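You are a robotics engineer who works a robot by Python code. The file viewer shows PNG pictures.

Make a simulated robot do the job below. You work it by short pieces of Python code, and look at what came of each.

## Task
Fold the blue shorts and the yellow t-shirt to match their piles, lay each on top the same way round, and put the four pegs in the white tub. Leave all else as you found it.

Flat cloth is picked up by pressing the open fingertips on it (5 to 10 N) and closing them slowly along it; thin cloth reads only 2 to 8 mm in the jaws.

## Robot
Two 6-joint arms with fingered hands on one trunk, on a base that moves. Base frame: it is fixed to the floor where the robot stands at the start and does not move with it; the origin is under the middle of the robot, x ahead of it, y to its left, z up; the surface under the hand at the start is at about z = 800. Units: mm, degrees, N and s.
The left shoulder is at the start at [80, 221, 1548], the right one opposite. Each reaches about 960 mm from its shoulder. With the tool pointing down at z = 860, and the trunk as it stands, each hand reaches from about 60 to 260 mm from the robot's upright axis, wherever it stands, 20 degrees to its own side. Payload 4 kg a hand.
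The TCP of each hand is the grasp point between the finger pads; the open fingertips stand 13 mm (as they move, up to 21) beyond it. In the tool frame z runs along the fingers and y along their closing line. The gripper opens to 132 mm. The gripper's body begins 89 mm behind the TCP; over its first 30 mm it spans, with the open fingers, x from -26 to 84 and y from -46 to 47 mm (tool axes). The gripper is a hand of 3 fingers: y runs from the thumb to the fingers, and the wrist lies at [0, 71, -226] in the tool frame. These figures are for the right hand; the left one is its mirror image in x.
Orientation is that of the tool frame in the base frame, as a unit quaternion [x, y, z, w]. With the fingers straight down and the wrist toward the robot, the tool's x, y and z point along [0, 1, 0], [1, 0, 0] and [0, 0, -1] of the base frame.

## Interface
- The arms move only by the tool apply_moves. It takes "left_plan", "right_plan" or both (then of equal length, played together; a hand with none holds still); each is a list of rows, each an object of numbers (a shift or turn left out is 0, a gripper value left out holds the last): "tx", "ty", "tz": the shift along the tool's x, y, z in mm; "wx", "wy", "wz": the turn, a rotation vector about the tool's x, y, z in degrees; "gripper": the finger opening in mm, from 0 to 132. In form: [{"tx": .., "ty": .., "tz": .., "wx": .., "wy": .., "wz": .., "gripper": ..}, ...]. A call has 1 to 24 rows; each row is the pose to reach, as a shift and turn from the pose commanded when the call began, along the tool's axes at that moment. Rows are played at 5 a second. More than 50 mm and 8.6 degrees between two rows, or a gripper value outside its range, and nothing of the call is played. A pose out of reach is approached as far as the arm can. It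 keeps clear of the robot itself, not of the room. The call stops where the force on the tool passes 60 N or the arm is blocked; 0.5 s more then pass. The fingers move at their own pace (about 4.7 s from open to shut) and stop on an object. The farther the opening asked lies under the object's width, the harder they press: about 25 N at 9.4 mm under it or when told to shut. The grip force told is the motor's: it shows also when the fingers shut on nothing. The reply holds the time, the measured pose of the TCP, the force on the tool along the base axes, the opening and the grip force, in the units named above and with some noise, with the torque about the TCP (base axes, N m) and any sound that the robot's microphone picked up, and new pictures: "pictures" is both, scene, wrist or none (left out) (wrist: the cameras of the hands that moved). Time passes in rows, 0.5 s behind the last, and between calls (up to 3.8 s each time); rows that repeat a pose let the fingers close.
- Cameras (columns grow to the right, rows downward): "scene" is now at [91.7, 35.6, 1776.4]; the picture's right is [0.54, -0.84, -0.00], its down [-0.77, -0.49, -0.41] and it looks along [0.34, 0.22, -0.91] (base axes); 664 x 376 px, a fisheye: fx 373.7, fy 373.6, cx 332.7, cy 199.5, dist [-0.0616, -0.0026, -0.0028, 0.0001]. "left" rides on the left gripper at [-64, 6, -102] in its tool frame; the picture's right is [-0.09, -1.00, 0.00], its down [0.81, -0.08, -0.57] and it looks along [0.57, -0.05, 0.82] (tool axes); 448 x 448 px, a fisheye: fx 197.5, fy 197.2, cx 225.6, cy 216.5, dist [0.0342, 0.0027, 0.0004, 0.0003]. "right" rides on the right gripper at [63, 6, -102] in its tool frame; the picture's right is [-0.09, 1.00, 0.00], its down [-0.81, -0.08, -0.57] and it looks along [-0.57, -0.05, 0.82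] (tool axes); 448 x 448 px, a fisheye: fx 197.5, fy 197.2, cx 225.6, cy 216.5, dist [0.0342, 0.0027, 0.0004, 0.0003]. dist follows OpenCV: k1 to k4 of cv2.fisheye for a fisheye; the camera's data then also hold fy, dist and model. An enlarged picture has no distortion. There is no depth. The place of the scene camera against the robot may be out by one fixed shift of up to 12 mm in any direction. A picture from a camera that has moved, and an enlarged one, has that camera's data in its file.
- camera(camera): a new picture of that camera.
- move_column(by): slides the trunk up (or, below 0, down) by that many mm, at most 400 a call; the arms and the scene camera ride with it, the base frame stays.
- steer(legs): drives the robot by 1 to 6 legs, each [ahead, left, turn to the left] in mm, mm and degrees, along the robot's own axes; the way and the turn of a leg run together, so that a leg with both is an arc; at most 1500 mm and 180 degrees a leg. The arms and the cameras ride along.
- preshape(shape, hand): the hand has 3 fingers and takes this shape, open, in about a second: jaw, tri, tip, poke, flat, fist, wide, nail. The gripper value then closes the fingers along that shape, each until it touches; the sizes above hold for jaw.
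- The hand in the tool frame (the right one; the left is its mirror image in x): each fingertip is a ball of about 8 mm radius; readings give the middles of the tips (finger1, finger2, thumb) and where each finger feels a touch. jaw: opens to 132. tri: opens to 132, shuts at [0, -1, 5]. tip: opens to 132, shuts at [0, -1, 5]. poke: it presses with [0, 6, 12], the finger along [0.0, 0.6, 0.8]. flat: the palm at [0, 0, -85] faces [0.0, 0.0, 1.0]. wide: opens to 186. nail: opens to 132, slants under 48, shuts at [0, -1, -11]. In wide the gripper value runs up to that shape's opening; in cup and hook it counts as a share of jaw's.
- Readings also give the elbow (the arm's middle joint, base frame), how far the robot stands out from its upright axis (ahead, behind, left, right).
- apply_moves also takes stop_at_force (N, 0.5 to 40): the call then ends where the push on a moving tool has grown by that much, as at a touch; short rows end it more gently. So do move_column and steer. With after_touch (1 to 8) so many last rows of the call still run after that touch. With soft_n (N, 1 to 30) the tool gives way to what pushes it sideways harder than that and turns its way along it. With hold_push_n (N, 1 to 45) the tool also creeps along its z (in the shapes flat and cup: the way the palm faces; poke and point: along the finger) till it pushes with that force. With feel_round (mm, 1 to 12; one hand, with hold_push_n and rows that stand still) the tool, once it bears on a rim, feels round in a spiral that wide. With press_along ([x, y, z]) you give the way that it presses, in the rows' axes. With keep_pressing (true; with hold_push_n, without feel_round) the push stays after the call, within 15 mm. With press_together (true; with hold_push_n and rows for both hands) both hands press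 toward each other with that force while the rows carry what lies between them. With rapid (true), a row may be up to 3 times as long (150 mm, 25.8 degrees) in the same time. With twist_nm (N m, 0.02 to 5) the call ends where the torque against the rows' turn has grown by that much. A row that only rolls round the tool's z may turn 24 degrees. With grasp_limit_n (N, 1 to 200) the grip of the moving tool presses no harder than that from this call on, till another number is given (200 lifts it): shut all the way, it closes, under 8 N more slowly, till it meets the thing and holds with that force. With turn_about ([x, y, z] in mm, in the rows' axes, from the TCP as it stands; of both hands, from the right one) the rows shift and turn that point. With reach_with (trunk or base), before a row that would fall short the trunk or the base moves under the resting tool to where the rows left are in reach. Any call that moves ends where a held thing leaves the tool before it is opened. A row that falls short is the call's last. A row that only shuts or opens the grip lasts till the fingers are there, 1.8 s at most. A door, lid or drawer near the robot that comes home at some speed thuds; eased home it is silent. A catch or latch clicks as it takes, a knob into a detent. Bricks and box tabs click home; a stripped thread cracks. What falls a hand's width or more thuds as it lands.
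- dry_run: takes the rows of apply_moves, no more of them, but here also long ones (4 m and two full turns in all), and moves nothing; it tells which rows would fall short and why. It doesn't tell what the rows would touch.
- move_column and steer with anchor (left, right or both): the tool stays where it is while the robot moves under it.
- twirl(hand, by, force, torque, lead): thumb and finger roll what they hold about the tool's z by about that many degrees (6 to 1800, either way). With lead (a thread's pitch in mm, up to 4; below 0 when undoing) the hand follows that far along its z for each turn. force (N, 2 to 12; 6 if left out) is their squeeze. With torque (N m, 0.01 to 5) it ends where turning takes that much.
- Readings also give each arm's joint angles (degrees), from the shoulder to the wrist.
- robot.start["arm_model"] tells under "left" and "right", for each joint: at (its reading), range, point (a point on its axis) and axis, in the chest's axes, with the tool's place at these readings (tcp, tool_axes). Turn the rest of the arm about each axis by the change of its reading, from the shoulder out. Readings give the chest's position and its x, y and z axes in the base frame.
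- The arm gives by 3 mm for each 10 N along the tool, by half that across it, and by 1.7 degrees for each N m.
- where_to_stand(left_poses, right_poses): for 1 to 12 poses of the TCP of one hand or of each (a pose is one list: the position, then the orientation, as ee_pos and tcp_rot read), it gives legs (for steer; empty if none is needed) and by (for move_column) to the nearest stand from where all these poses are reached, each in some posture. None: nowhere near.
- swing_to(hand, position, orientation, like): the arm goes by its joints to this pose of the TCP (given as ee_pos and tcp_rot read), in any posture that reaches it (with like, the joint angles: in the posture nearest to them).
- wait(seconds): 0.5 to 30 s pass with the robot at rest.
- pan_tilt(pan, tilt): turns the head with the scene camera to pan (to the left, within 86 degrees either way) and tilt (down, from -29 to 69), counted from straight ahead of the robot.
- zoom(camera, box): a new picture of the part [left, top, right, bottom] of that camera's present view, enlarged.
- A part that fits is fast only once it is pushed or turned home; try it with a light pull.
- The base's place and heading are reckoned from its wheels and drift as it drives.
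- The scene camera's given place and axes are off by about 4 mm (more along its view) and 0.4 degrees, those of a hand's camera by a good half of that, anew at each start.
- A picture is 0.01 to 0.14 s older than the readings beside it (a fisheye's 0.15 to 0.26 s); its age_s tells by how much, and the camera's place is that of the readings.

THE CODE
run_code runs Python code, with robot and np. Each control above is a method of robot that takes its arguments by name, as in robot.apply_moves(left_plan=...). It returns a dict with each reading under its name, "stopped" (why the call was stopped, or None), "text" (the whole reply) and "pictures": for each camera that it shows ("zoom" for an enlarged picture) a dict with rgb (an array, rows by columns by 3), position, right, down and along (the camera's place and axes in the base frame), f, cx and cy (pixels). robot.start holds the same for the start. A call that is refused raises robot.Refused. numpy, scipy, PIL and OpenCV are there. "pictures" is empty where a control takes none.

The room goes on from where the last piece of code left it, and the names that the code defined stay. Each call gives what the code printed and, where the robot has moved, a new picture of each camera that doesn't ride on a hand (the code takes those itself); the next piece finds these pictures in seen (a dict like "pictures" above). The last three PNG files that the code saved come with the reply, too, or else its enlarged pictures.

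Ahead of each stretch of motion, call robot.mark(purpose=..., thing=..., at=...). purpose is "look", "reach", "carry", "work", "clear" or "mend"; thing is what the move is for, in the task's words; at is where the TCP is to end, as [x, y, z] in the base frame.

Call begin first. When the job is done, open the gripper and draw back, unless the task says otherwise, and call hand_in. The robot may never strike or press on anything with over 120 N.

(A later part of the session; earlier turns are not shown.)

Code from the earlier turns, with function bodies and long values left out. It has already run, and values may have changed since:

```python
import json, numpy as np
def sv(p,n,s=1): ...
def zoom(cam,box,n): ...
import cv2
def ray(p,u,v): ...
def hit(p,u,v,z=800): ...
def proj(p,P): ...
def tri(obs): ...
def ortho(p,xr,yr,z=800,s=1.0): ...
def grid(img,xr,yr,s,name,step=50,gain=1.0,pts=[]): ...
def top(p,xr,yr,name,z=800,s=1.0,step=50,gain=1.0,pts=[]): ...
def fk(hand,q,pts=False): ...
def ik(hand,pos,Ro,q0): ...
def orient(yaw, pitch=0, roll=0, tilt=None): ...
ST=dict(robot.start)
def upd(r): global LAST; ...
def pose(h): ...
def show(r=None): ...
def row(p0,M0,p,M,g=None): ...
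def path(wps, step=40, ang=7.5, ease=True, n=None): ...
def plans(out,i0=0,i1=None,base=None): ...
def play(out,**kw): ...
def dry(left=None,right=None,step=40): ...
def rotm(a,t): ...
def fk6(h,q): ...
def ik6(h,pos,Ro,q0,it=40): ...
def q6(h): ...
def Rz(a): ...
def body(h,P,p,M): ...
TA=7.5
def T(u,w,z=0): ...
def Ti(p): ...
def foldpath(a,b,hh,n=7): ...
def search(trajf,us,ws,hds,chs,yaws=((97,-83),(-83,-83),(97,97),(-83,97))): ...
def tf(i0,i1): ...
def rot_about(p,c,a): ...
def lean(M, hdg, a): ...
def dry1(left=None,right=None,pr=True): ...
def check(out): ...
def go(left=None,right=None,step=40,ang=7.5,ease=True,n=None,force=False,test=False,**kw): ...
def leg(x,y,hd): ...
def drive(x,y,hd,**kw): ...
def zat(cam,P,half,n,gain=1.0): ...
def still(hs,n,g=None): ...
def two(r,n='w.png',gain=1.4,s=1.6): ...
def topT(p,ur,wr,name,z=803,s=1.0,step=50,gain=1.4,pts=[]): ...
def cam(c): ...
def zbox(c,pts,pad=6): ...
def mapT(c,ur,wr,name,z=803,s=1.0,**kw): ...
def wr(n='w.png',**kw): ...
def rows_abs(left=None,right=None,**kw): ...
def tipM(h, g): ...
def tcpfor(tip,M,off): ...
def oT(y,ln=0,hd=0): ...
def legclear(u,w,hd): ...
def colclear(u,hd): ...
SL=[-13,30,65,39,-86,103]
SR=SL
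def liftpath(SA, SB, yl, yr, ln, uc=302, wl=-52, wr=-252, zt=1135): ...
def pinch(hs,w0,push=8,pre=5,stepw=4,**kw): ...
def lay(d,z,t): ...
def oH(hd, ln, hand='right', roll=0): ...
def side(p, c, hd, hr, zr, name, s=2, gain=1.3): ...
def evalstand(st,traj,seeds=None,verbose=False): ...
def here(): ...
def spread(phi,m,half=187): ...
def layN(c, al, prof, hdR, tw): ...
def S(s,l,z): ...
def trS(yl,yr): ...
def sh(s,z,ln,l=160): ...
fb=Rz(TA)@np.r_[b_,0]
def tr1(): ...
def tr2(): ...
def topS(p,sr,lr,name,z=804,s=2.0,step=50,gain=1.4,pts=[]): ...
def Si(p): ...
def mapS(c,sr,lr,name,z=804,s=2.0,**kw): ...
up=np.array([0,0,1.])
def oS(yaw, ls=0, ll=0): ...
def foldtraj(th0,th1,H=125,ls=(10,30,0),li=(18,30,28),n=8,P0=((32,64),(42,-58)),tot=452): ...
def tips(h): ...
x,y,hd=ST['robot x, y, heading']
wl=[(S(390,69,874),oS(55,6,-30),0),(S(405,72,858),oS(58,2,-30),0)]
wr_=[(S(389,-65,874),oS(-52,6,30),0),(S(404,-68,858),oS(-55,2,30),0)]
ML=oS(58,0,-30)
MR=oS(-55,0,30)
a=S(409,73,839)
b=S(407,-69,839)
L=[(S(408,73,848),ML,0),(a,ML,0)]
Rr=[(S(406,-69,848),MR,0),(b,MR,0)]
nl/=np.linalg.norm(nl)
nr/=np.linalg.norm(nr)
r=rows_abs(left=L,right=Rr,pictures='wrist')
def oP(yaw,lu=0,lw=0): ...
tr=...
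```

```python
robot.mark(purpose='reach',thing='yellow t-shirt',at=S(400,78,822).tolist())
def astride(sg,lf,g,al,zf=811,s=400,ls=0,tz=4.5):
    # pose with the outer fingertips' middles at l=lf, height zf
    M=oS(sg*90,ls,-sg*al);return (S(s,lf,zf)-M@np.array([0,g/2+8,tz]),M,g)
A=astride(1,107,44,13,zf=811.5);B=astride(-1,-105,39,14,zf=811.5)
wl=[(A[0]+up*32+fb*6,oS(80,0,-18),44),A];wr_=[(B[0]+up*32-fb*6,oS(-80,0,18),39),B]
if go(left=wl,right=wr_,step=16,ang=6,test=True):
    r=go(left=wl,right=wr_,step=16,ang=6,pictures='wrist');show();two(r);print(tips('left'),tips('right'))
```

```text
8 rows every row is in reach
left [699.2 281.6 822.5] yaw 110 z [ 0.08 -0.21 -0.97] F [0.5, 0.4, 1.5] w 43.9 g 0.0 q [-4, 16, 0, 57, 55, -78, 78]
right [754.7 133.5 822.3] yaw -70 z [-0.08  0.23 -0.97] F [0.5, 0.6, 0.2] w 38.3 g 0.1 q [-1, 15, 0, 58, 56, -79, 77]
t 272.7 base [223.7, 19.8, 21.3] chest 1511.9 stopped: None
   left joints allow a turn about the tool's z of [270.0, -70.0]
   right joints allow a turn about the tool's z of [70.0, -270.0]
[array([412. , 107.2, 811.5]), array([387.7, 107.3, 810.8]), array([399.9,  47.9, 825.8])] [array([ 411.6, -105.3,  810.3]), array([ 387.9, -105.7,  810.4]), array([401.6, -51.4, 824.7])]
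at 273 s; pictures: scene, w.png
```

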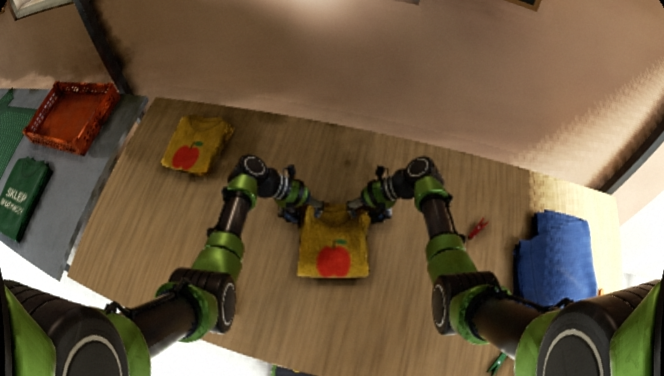

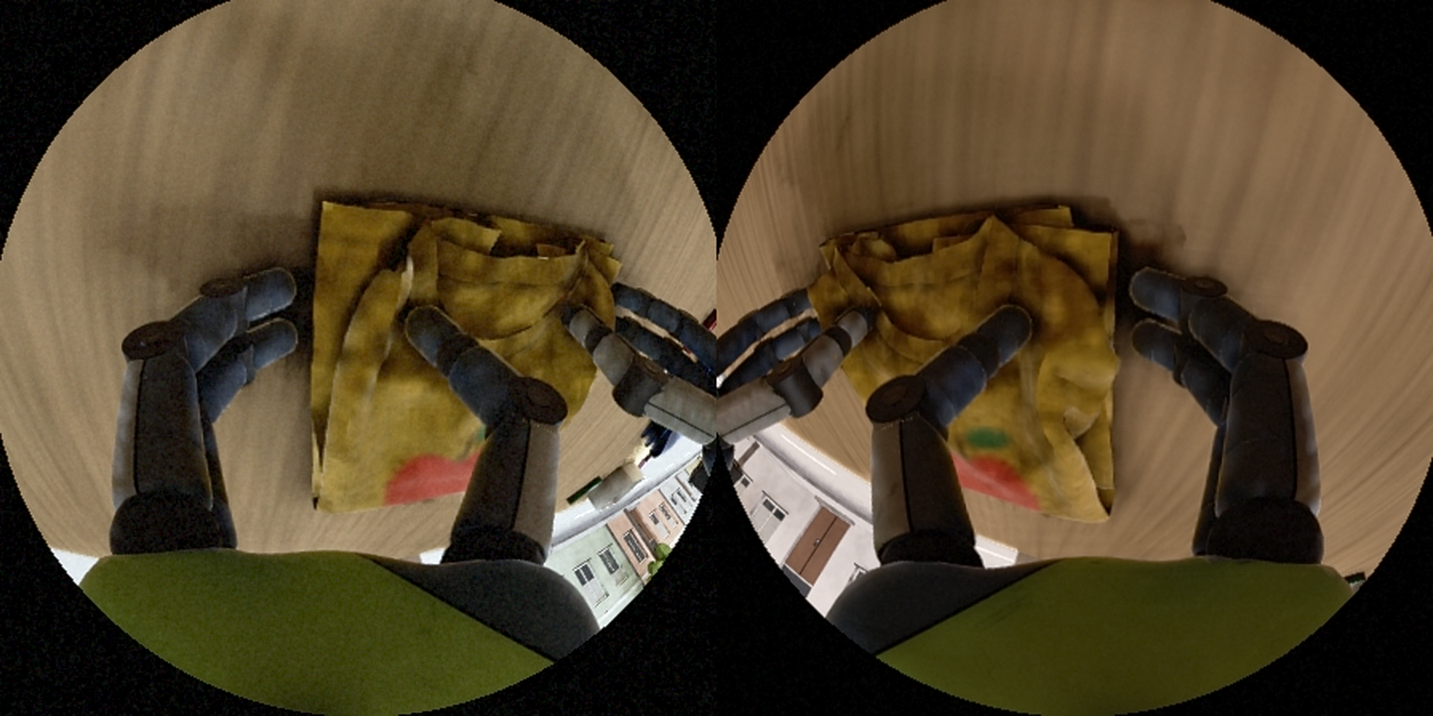

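```python
def scoop(sg,lt,zt,zf,g,s=400,amax=24):
    d=g+16;al=min(amax,np.degrees(np.arcsin((zt-zf)/d)));M=oS(sg*90,0,-sg*al)
    pf=S(s,lt+sg*d*np.cos(np.radians(al)),zf)
    return (pf-M@np.array([0,d/2,4.5]),M,g)
r=rows_abs(left=[scoop(1,47,822,809,44)]+[scoop(1,47,819.5,807.5,44)]*2,right=[scoop(-1,-50,821,808.5,39)]+[scoop(-1,-50,818.5,806.5,39)]*2);show();print(tips('left'),tips('right'))
```

```text
left [699.7 280.7 819.6] yaw 110 z [ 0.07 -0.18 -0.98] F [-1.5, 0.6, 5.9] w 44.2 g 0.1 q [-5, 17, 0, 56, 53, -76, 79]
right [754.6 134.8 819.5] yaw -70 z [-0.08  0.2  -0.98] F [0.9, -1.4, 5.6] w 38.6 g 0.1 q [-2, 16, 0, 57, 54, -78, 78]
t 273.9 base [223.7, 19.8, 21.2] chest 1512.0 stopped: None
   left_touch [[-10.6, 29.9, 14.0], [11.6, 29.5, 13.7], None]
   right_touch [[10.8, 27.3, 14.1], [-12.3, 27.7, 13.7], None]
   left joints allow a turn about the tool's z of [270.0, -70.0]
   right joints allow a turn about the tool's z of [70.0, -270.0]
[array([412.1, 106.5, 809.4]), array([388.5, 105.6, 809.6]), array([400.1,  46.8, 822. ])] [array([ 412.4, -103.2,  808.7]), array([ 388. , -103.4,  808.6]), array([402. , -50.1, 821.2])]
at 274 s; pictures: scene
```

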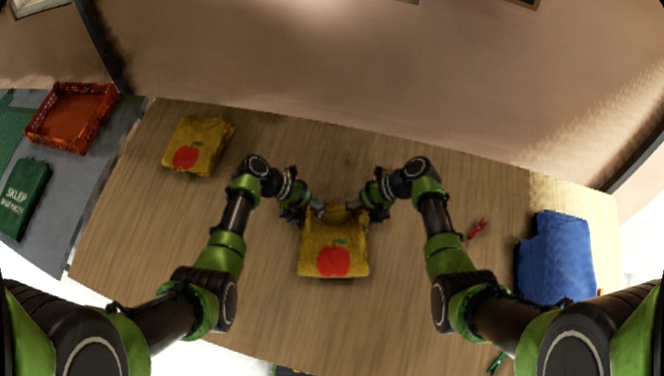

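```python
L=[];Rr=[]
for k,(gl,gr) in enumerate([(40,36),(36,32),(32,29),(28,26),(24,23),(20,20),(16,16),(13,13)]):
    dz=np.interp(gl,[12,26],[1.5,0])
    L.append(scoop(1,47+k*.6,817.5-dz,806.8-dz,gl));Rr.append(scoop(-1,-50-k*.6,817-dz,806-dz,gr))
for g in(8,0,0,0):
    L.append(L[-1][:2]+(g,));Rr.append(Rr[-1][:2]+(g,))
r=rows_abs(left=L,right=Rr,pictures='wrist');show();two(r);print(tips('left'),tips('right'))
```

```text
left [704.2 269.7 814.5] yaw 111 z [ 0.13 -0.35 -0.93] F [-0.2, 0.5, 3.8] w 11.6 g 25.4 q [-2, 20, 0, 46, 64, -78, 69]
right [750.6 143.2 813.3] yaw -69 z [-0.14  0.36 -0.92] F [1.0, 1.6, 2.7] w 9.9 g 25.2 q [1, 19, 0, 48, 64, -80, 68]
t 277.3 base [223.7, 19.8, 21.3] chest 1511.9 stopped: None
   left_mean force [-0.09, 0.61, 3.86]
   right_mean force [1.06, 1.35, 2.97]
   left joints allow a turn about the tool's z of [50.0, -80.0]
   right joints allow a turn about the tool's z of [80.0, -60.0]
[array([413.2,  73.4, 807.9]), array([388.2,  73.2, 808.1]), array([401.1,  55.8, 816.3])] [array([411.5, -74.3, 807.6]), array([387.5, -74.5, 807. ]), array([399.3, -61.3, 815.2])]
at 277 s; pictures: scene, w.png
```

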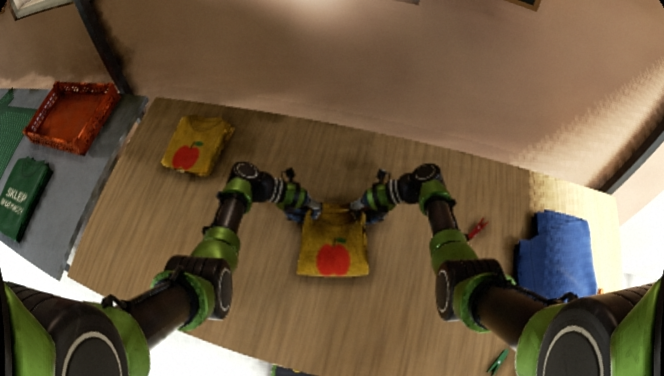

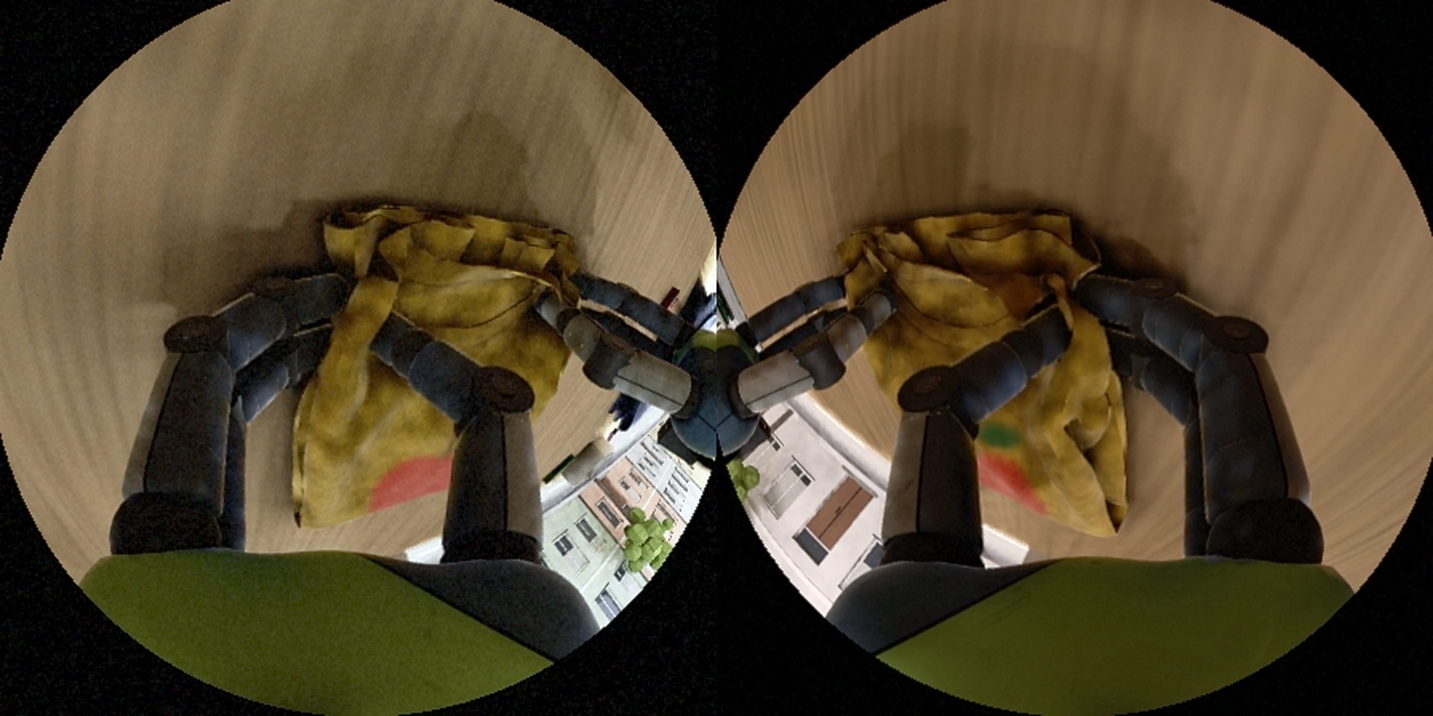

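```python
robot.mark(purpose='carry',thing='yellow t-shirt',at=T(635,600,865).tolist())
r=go(left=[(S(392,66,865),oS(90,4,-24),0)],right=[(S(391,-67,865),oS(-90,4,24),0)],step=14,pictures='wrist');show();two(r)
zat('left',S(420,40,840),90,'z1.png',1.6);zat('right',S(420,-40,840),90,'z2.png',1.6);
```

```text
left [696.  266.  863.8] yaw 109 z [ 0.2  -0.35 -0.91] F [0.5, 0.7, 0.1] w 11.6 g 25.8 q [-1, 11, 0, 67, 65, -82, 76]
right [742.  141.5 863.4] yaw -69 z [-0.08  0.4  -0.91] F [0.2, 1.1, -0.7] w 7.9 g 25.2 q [1, 10, 0, 68, 64, -83, 76]
t 279.0 base [223.7, 19.8, 21.3] chest 1511.9 stopped: None
   left joints allow a turn about the tool's z of [270.0, -80.0]
   right joints allow a turn about the tool's z of [80.0, -270.0]
at 279 s; pictures: scene, w.png, z1.png, z2.png
```

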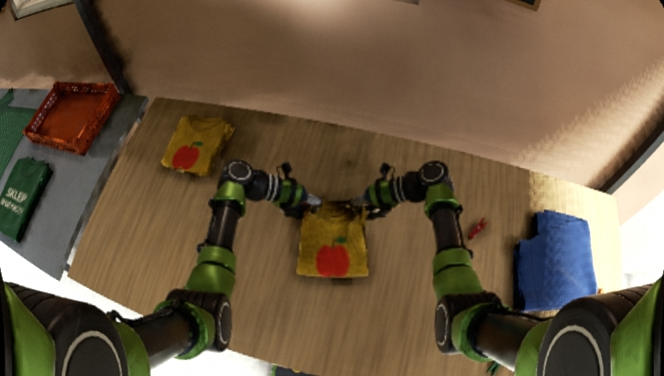

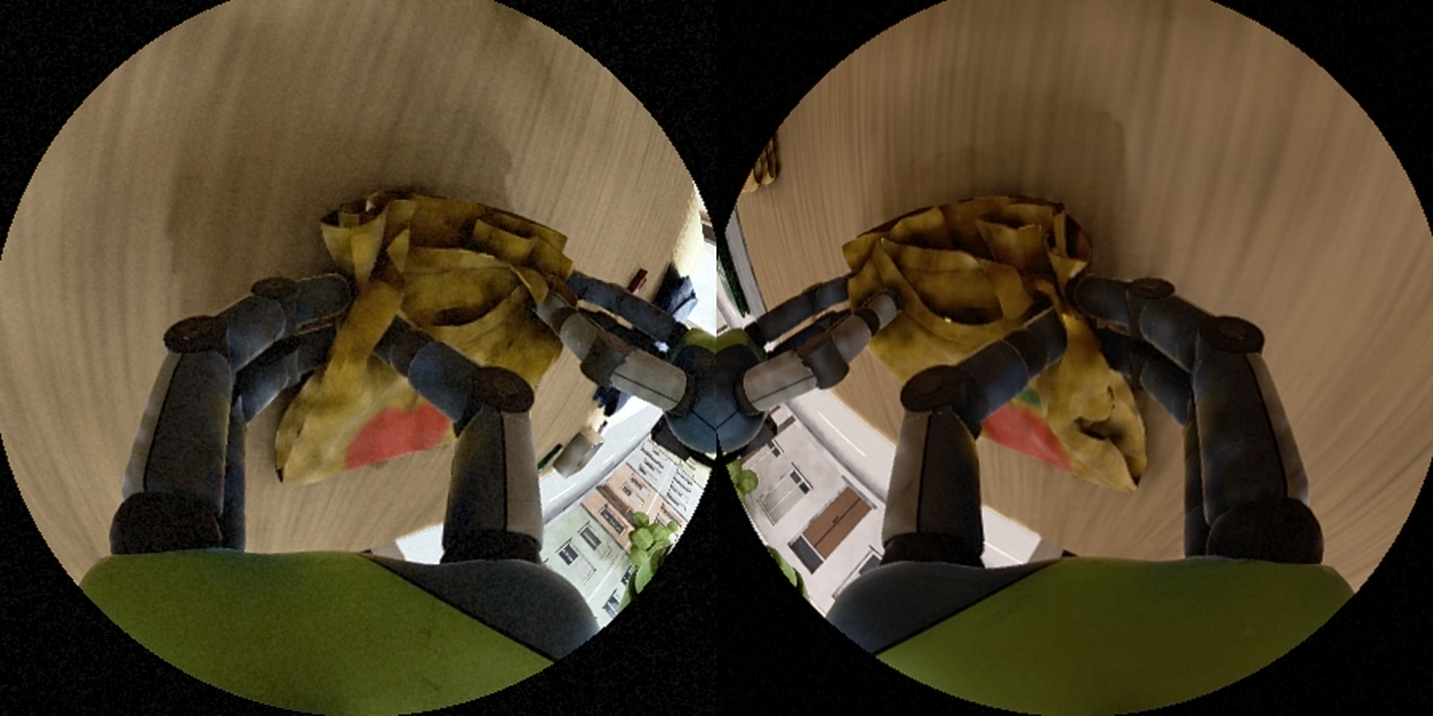

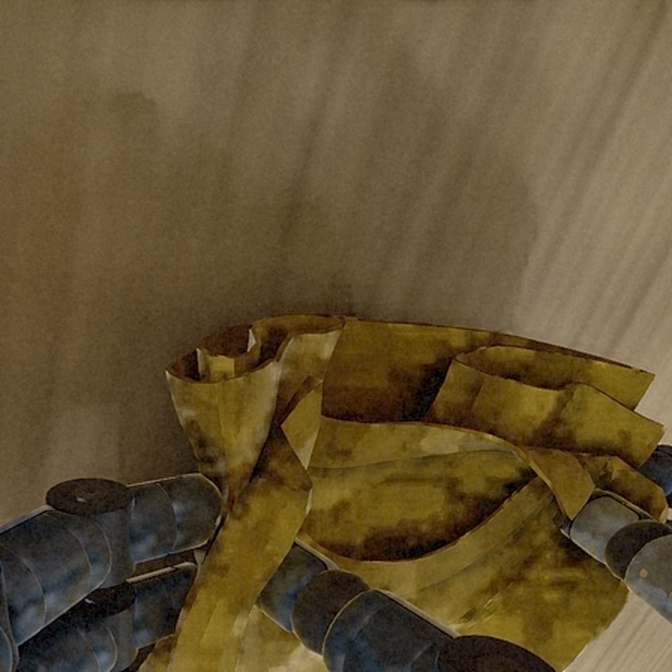

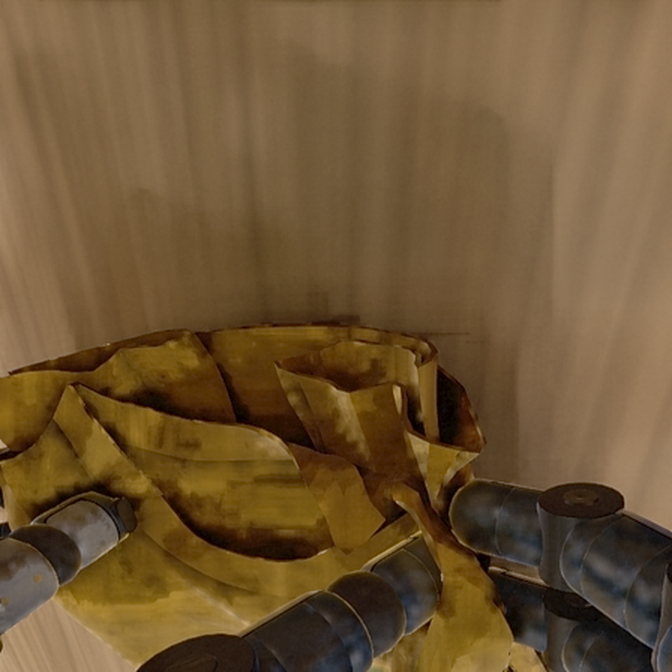

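```python
way=[(365,920,12),(325,975,20),(305,1030,26),(300,1092,30)]
wl=[(S(s,67,z),oS(90,ls,-24),0) for s,z,ls in way];wr_=[(S(s,-68,z),oS(-90,ls,24),0) for s,z,ls in way]
out=path({'left':wl,'right':wr_},step=22);print(evalstand((x,y,hd,ST['chest position'][2]),{h:out[h][::2] for h in out}))
if go(left=wl,right=wr_,step=22,test=True):
    r=go(left=wl,right=wr_,step=22,pictures='wrist');show();two(r)
    zat('scene',S(300,0,1000),70,'z1.png',1.4)
```

```text
(0.4, 63, 49, 15)
13 rows every row is in reach
left [ 609.   236.  1091.9] yaw 104 z [ 0.59 -0.2  -0.78] F [0.5, 0.1, 0.4] w 11.2 g 24.8 q [-1, -17, 0, 130, 64, -81, 88]
right [ 655.9  108.2 1091.9] yaw -63 z [ 0.32  0.54 -0.78] F [1.5, 1.6, -0.4] w 7.6 g 24.4 q [1, -18, 0, 131, 64, -82, 86]
t 282.1 base [223.7, 19.8, 21.3] chest 1511.9 stopped: None
   left joints allow a turn about the tool's z of [50.0, -70.0]
   right joints allow a turn about the tool's z of [70.0, -50.0]
at 283 s; pictures: scene, w.png, z1.png
```

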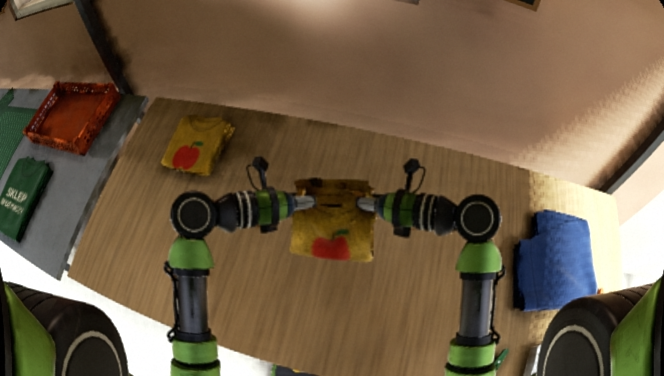

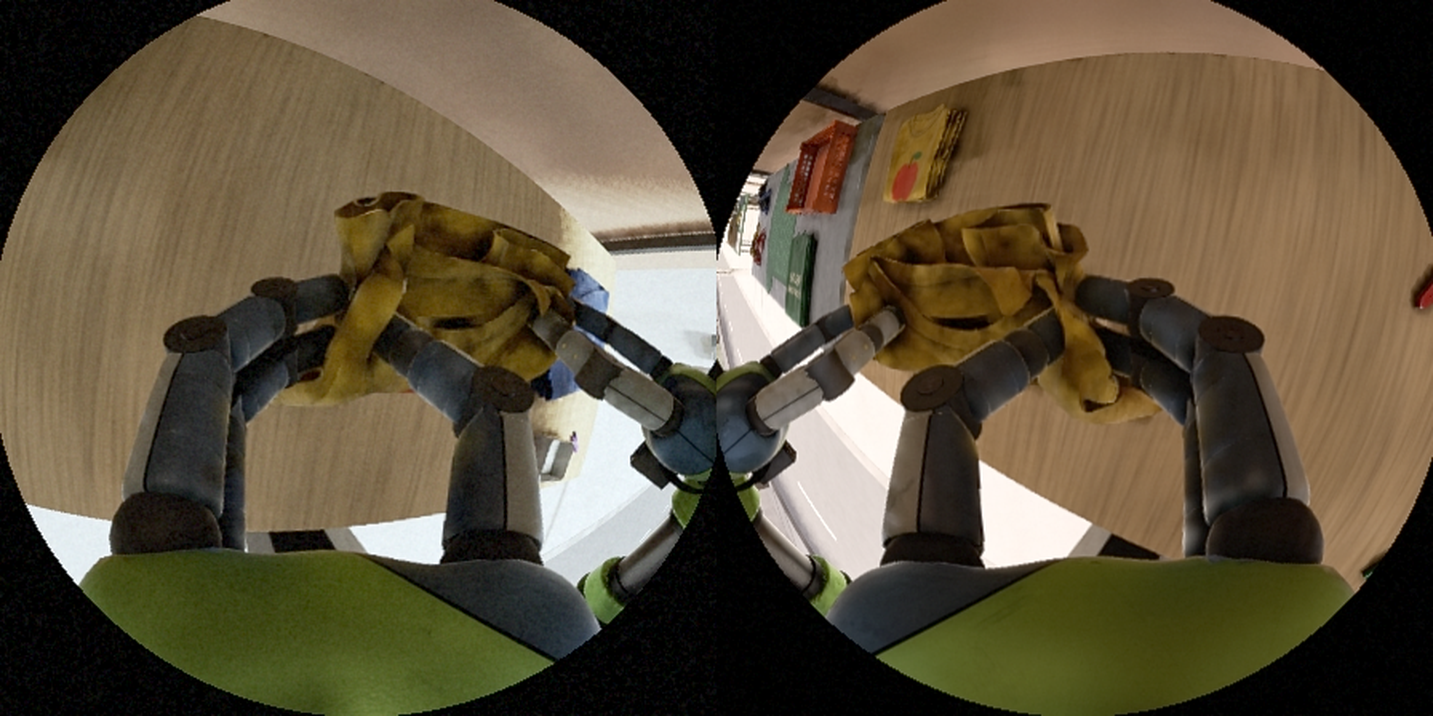

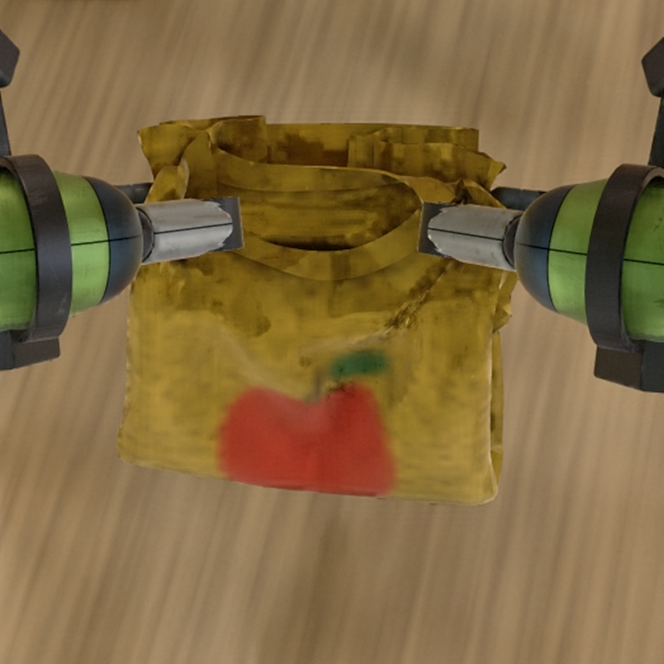

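```python
p=T(-52,535);r=drive(p[0],p[1],4+TA);show()
print(Ti(pose('left')[0]),Ti(pose('right')[0]),Ti(ST['robot x, y, heading']))
mapT('scene',(400,780),(420,790),'b.png',z=843,s=2.2,step=20);wr();
```

```text
leg [123.1 542.8  -9.8]
left [ 600.9  722.1 1092.3] yaw 95 z [ 0.55 -0.29 -0.78] F [0.1, 0.3, 0.6] w 11.2 g 25.4 q [-2, -17, 0, 130, 63, -81, 88]
right [ 626.9  588.7 1091.9] yaw -72 z [ 0.41  0.48 -0.78] F [1.1, 1.5, -0.8] w 7.6 g 25.4 q [1, -18, 0, 131, 64, -82, 86]
t 286.3 base [182.4, 572.8, 12.2] chest 1511.9 stopped: None
[376.00743777 627.38857715   0.        ] [384.37281013 491.73615165   0.        ] [-58.39979721 533.99107079   0.        ]
at 287 s; pictures: scene, b.png, w.png
```

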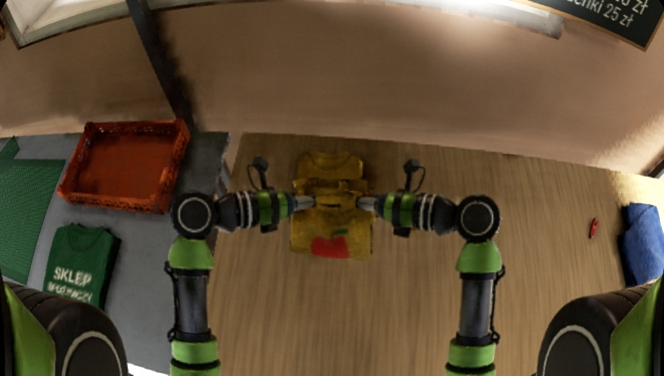

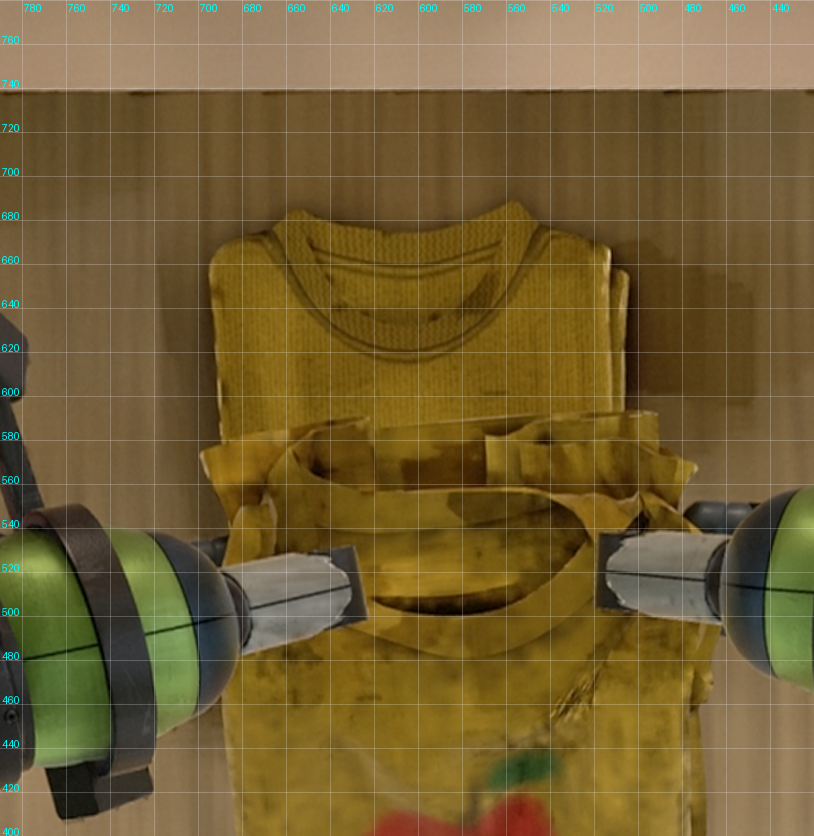

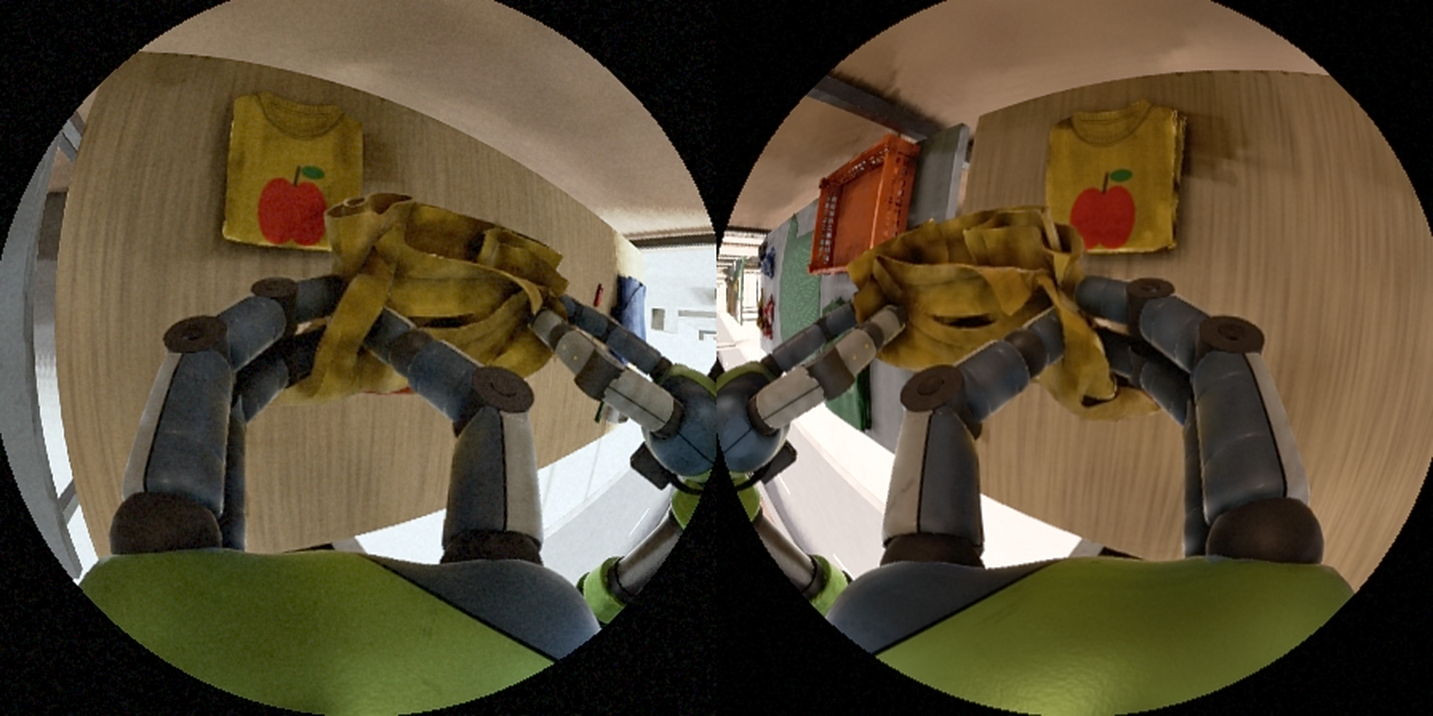

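```python
zl=mapT('left',(430,720),(470,740),'a.png',z=843,s=2.6,step=20);zr=mapT('right',(430,720),(470,740),'b.png',z=843,s=2.6,step=20)
def leaf(z):
    im=z['rgb'].astype(float);m=(im[...,1]>im[...,0]*1.15)&(im[...,1]>25)&(im[...,1]>im[...,2]*1.1)
    n,lab,st,ce=cv2.connectedComponentsWithStats(m.astype(np.uint8));i=1+np.argmax(st[1:,4]);return ce[i],st[i]
cl,_=leaf(zl); cr,_2=leaf(zr); print(cl,_,cr,_2)
```

```text
[311.66123779 309.2247557 ] [300 301  25  17 307] [235.5967366  278.12820513] [221 269  30  19 429]
at 287 s; pictures: a.png, b.png
```

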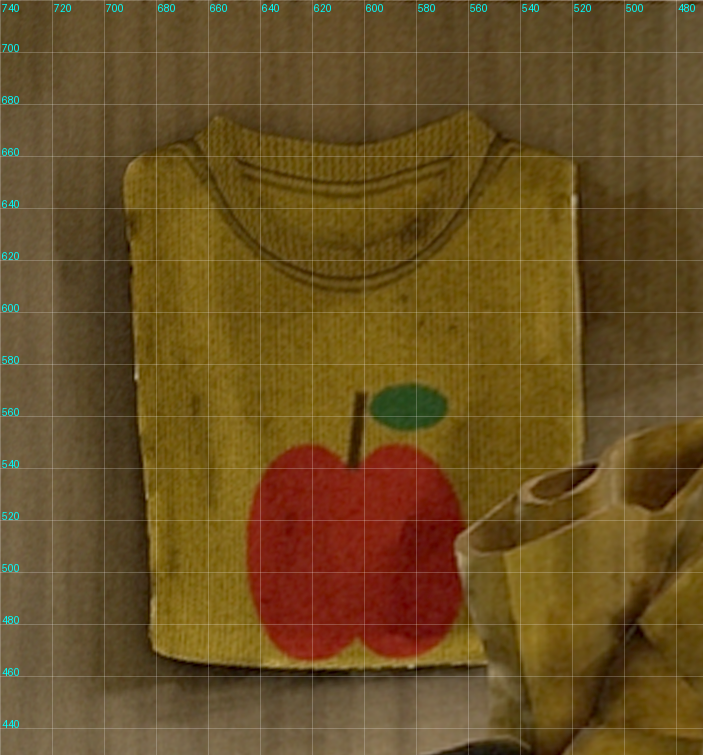

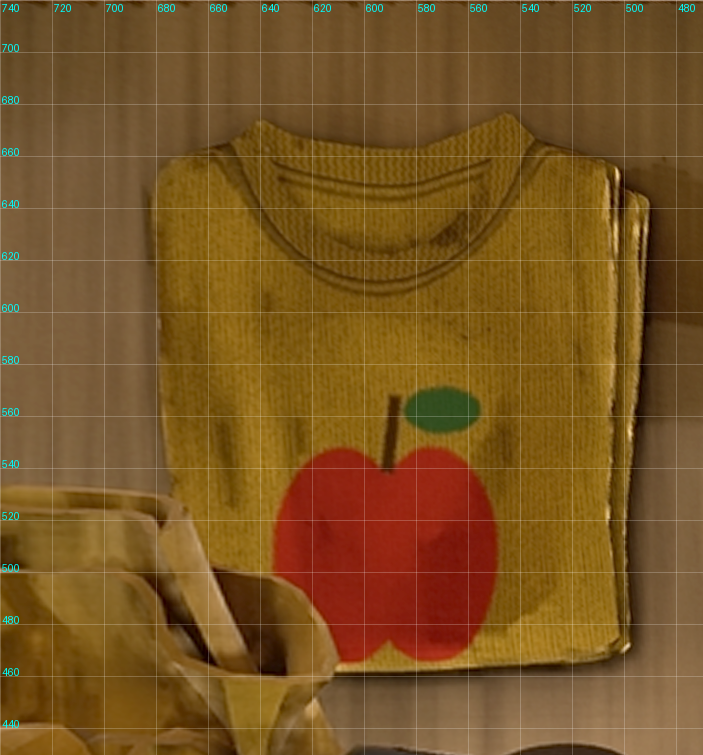

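```python
X,e=tri([(zl,*cl),(zr,*cr)]);print(Ti(X).round(1),X[2],e)
zs=zbox('scene',[T(u,w,843) for u in(600,720) for w in(480,720)])
for nm,(ul,wl_),(ur,wr2),(us,ws) in(('tipL',(675,656),(673,639),(685,654)),('tipR',(677,560),(676,544),(688,556)),('neck',(613,606),(612,594),(620,605))):
    o=[(zl,*proj(zl,T(ul,wl_,843))),(zr,*proj(zr,T(ur,wr2,843))),(zs,*proj(zs,T(us,ws,843)))]
    for oo in(o[:2],o):
        X,e=tri(oo);print(nm,Ti(X).round(1),X[2].round(1),e)
```

```text
[573.  577.4   0. ] 822.3608682294354 [0.8, 0.8]
tipL [695. 654.   0.] 816.8 [1.2, 1.2]
tipL [698.9 655.4   0. ] 815.5 [1.8, 3.5, 4.8]
tipR [696.9 551.4   0. ] 817.8 [0.8, 0.8]
tipR [700.  553.1   0. ] 817.9 [2.6, 3.5, 5.8]
neck [624.1 602.1   0. ] 824.6 [0.7, 0.7]
neck [626.1 603.5   0. ] 825.5 [2.0, 3.2, 5.0]
at 287 s; pictures: 540_zoom.png
```

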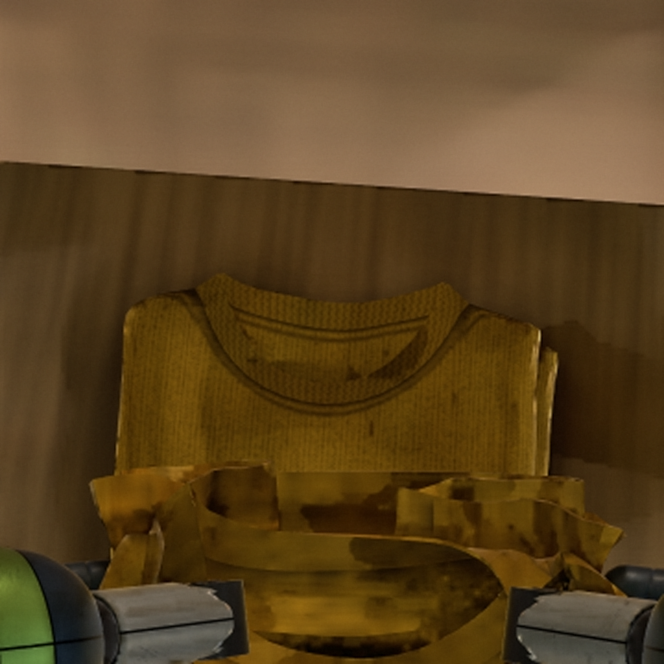

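```python
r=upd(robot.move_column(by=1435-ST['chest position'][2]))
x,y,hd=ST['robot x, y, heading']
way=[(415,592,1003,30),(465,598,985,28),(530,598,952,24),(590,598,905,20),(612,598,884,17)]
wl=[(T(u-1.5,w+67,z),oP(91,lu,-24),0) for u,w,z,lu in way];wr_=[(T(u+1.5,w-68,z),oP(-89,lu,24),0) for u,w,z,lu in way]
out=path({'left':wl,'right':wr_},step=18);print(evalstand((x,y,hd,ST['chest position'][2]),{h:out[h][::2] for h in out}))
if go(left=wl,right=wr_,step=18,test=True):
    r=go(left=wl,right=wr_,step=18,pictures='wrist');show();two(r)
    mapT('scene',(400,780),(420,790),'b.png',z=840,s=2.2,step=20)
```

```text
(0.5, 65, 54, 16)
17 rows every row is in reach
left [827.3 790.2 883.9] yaw 95 z [ 0.34 -0.36 -0.87] F [-0.3, 0.4, 0.7] w 11.2 g 25.4 q [2, 27, 0, 59, 67, -83, 70]
right [848.2 655.9 883.4] yaw -78 z [ 0.23  0.43 -0.87] F [0.9, 0.9, 0.1] w 7.6 g 24.7 q [-1, 21, 0, 68, 65, -74, 78]
t 292.2 base [182.5, 573.2, 12.2] chest 1435.1 stopped: None
   left joints allow a turn about the tool's z of [260.0, -80.0]
   right joints allow a turn about the tool's z of [70.0, -270.0]
at 292 s; pictures: scene, w.png, b.png
```

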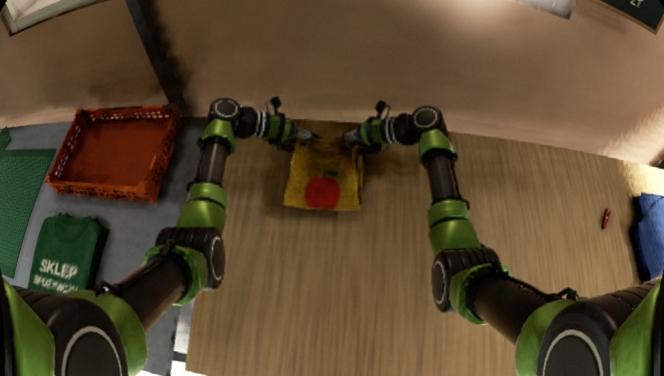

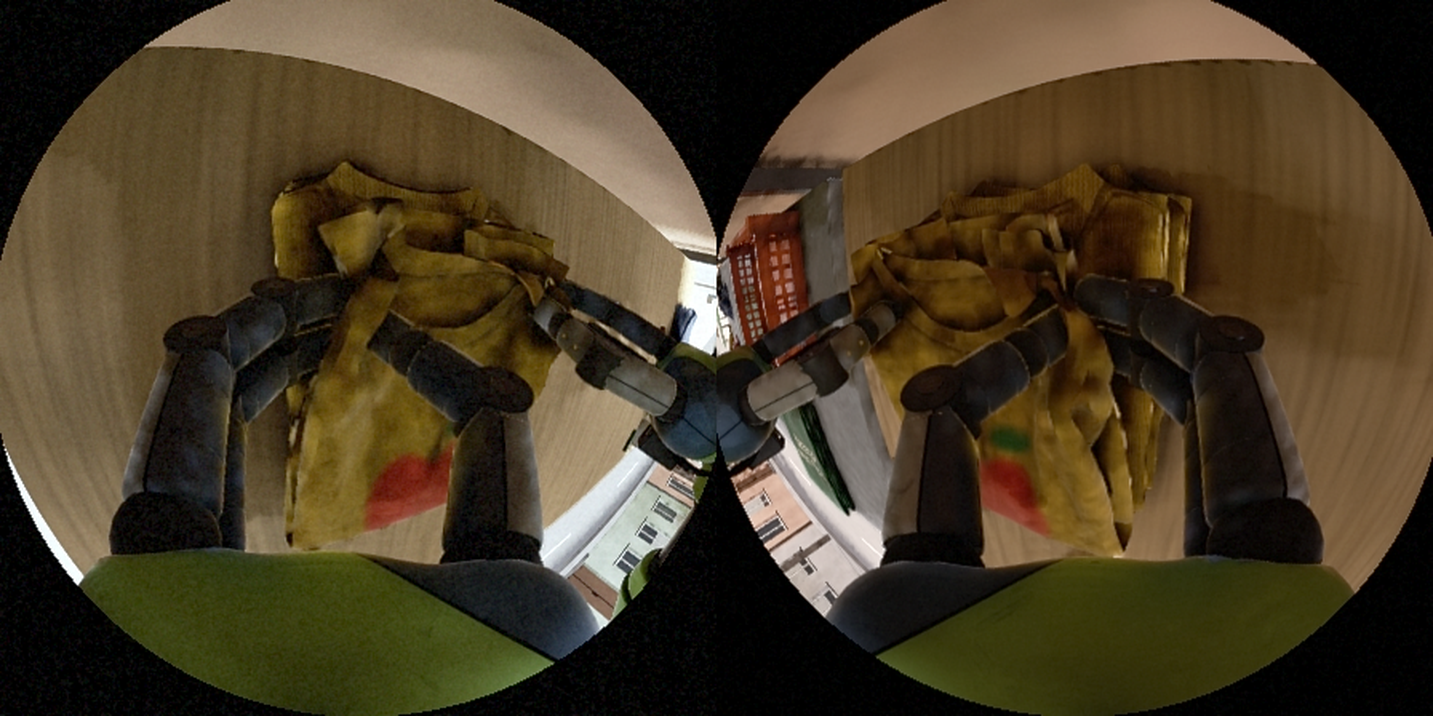

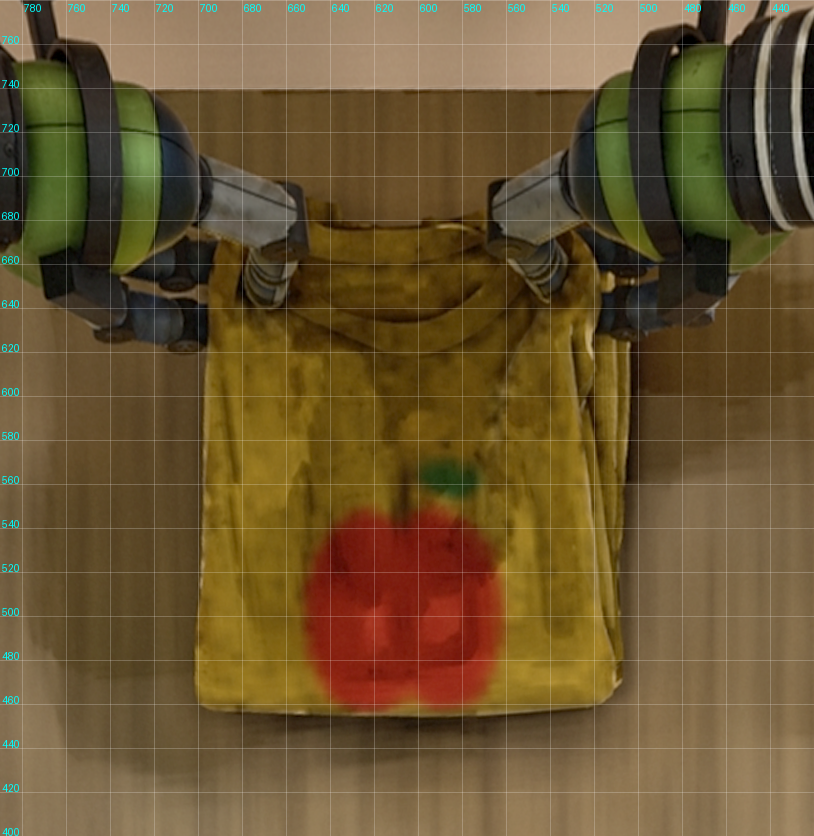

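```python
way=[(626,596,873,14),(635,595,858,11)]
wl=[(T(u-1.5,w+68,z),oP(91,lu,-24),0) for u,w,z,lu in way];wr_=[(T(u+1.5,w-69,z),oP(-89,lu,24),0) for u,w,z,lu in way]
if go(left=wl,right=wr_,step=9,test=True):
    r=go(left=wl,right=wr_,step=9,pictures='wrist');show();two(r)
    mapT('scene',(400,780),(420,790),'b.png',z=846,s=2.2,step=20)
```

```text
6 rows every row is in reach
left [852.3 791.3 858.9] yaw 96 z [ 0.24 -0.37 -0.9 ] F [-0.7, 0.0, 3.8] w 11.2 g 25.4 q [1, 41, 0, 31, 67, -80, 63]
right [872.6 655.2 858.3] yaw -79 z [ 0.14  0.43 -0.89] F [0.9, 2.2, 1.4] w 7.6 g 25.4 q [0, 31, 0, 49, 67, -75, 72]
t 294.2 base [182.4, 573.2, 12.2] chest 1435.2 stopped: None
   left joints allow a turn about the tool's z of [0.0, -80.0]
   right joints allow a turn about the tool's z of [70.0, -50.0]
at 295 s; pictures: scene, w.png, b.png
```

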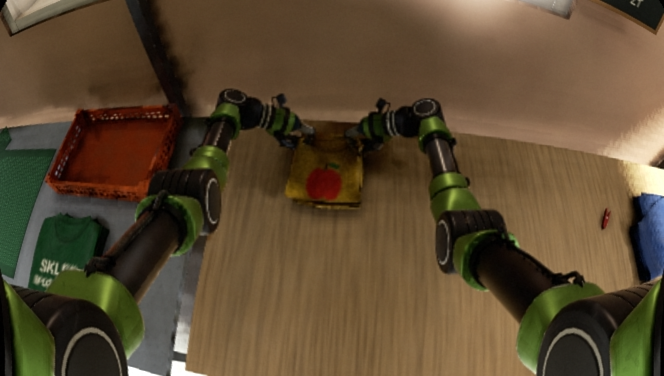

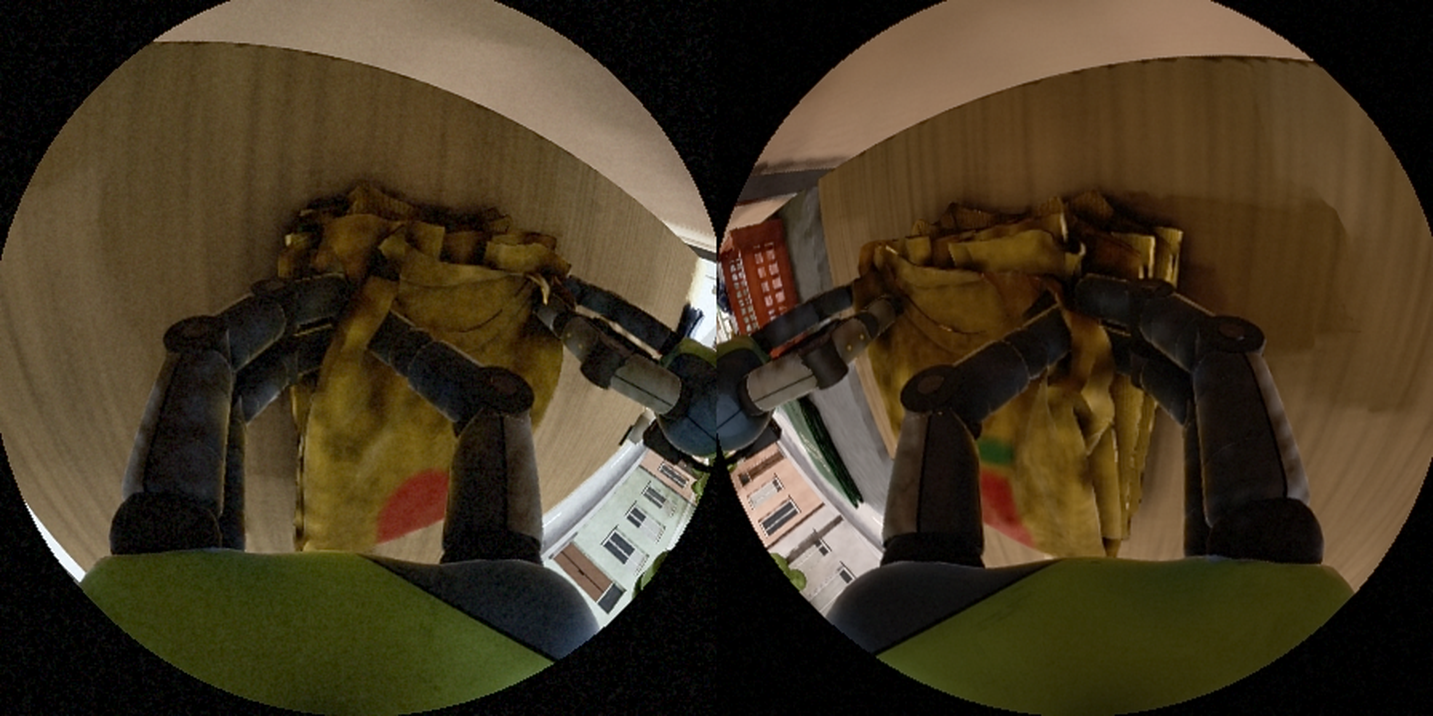

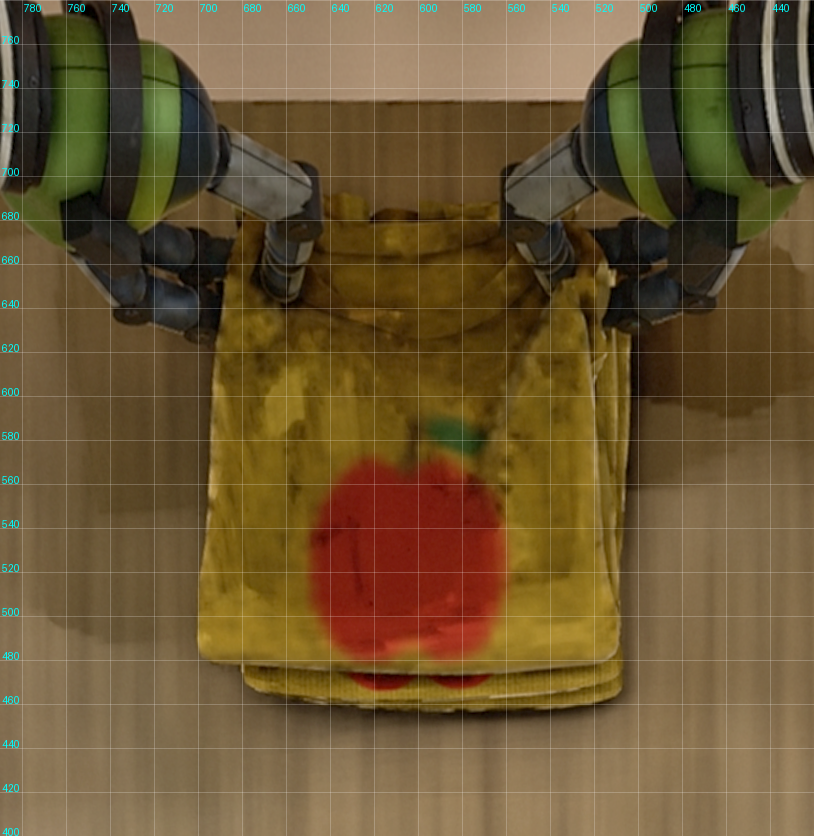

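```python
robot.mark(purpose='clear',thing='yellow t-shirt',at=T(560,720,980).tolist())
ew=Rz(TA)@np.array([0,1.,0]);eu=Rz(TA)@np.array([1.,0,0])
L=[];Rr=[]
for g,o,dz,li,du in((17,3,3,23,0),(24,7,4,21,0),(30,12,4,19,0),(36,22,4,18,0),(40,35,5,18,-1),(40,48,9,18,-3),(40,58,22,18,-8)):
    L.append((T(633.5+du,663+o,858+dz),oP(91,11,-li),g));Rr.append((T(636.5+du,526-o,858+dz),oP(-89,11,li),g))
r=rows_abs(left=L,right=Rr,pictures='wrist');show();two(r)
mapT('scene',(400,780),(420,790),'b.png',z=850,s=2.2,step=20);
```

```text
left [835.9 847.6 879.1] yaw 96 z [ 0.22 -0.28 -0.93] F [0.6, 0.3, 0.2] w 38.6 g 0.0 q [5, 36, 0, 47, 59, -87, 71]
right [872.3 597.5 879.2] yaw -79 z [ 0.14  0.33 -0.93] F [1.1, 0.8, -0.7] w 39.6 g 0.0 q [4, 27, 0, 61, 59, -82, 80]
t 297.9 base [182.5, 573.2, 12.2] chest 1435.1 stopped: None
   left joints allow a turn about the tool's z of [40.0, -80.0]
   right joints allow a turn about the tool's z of [70.0, -270.0]
at 298 s; pictures: scene, w.png, b.png
```

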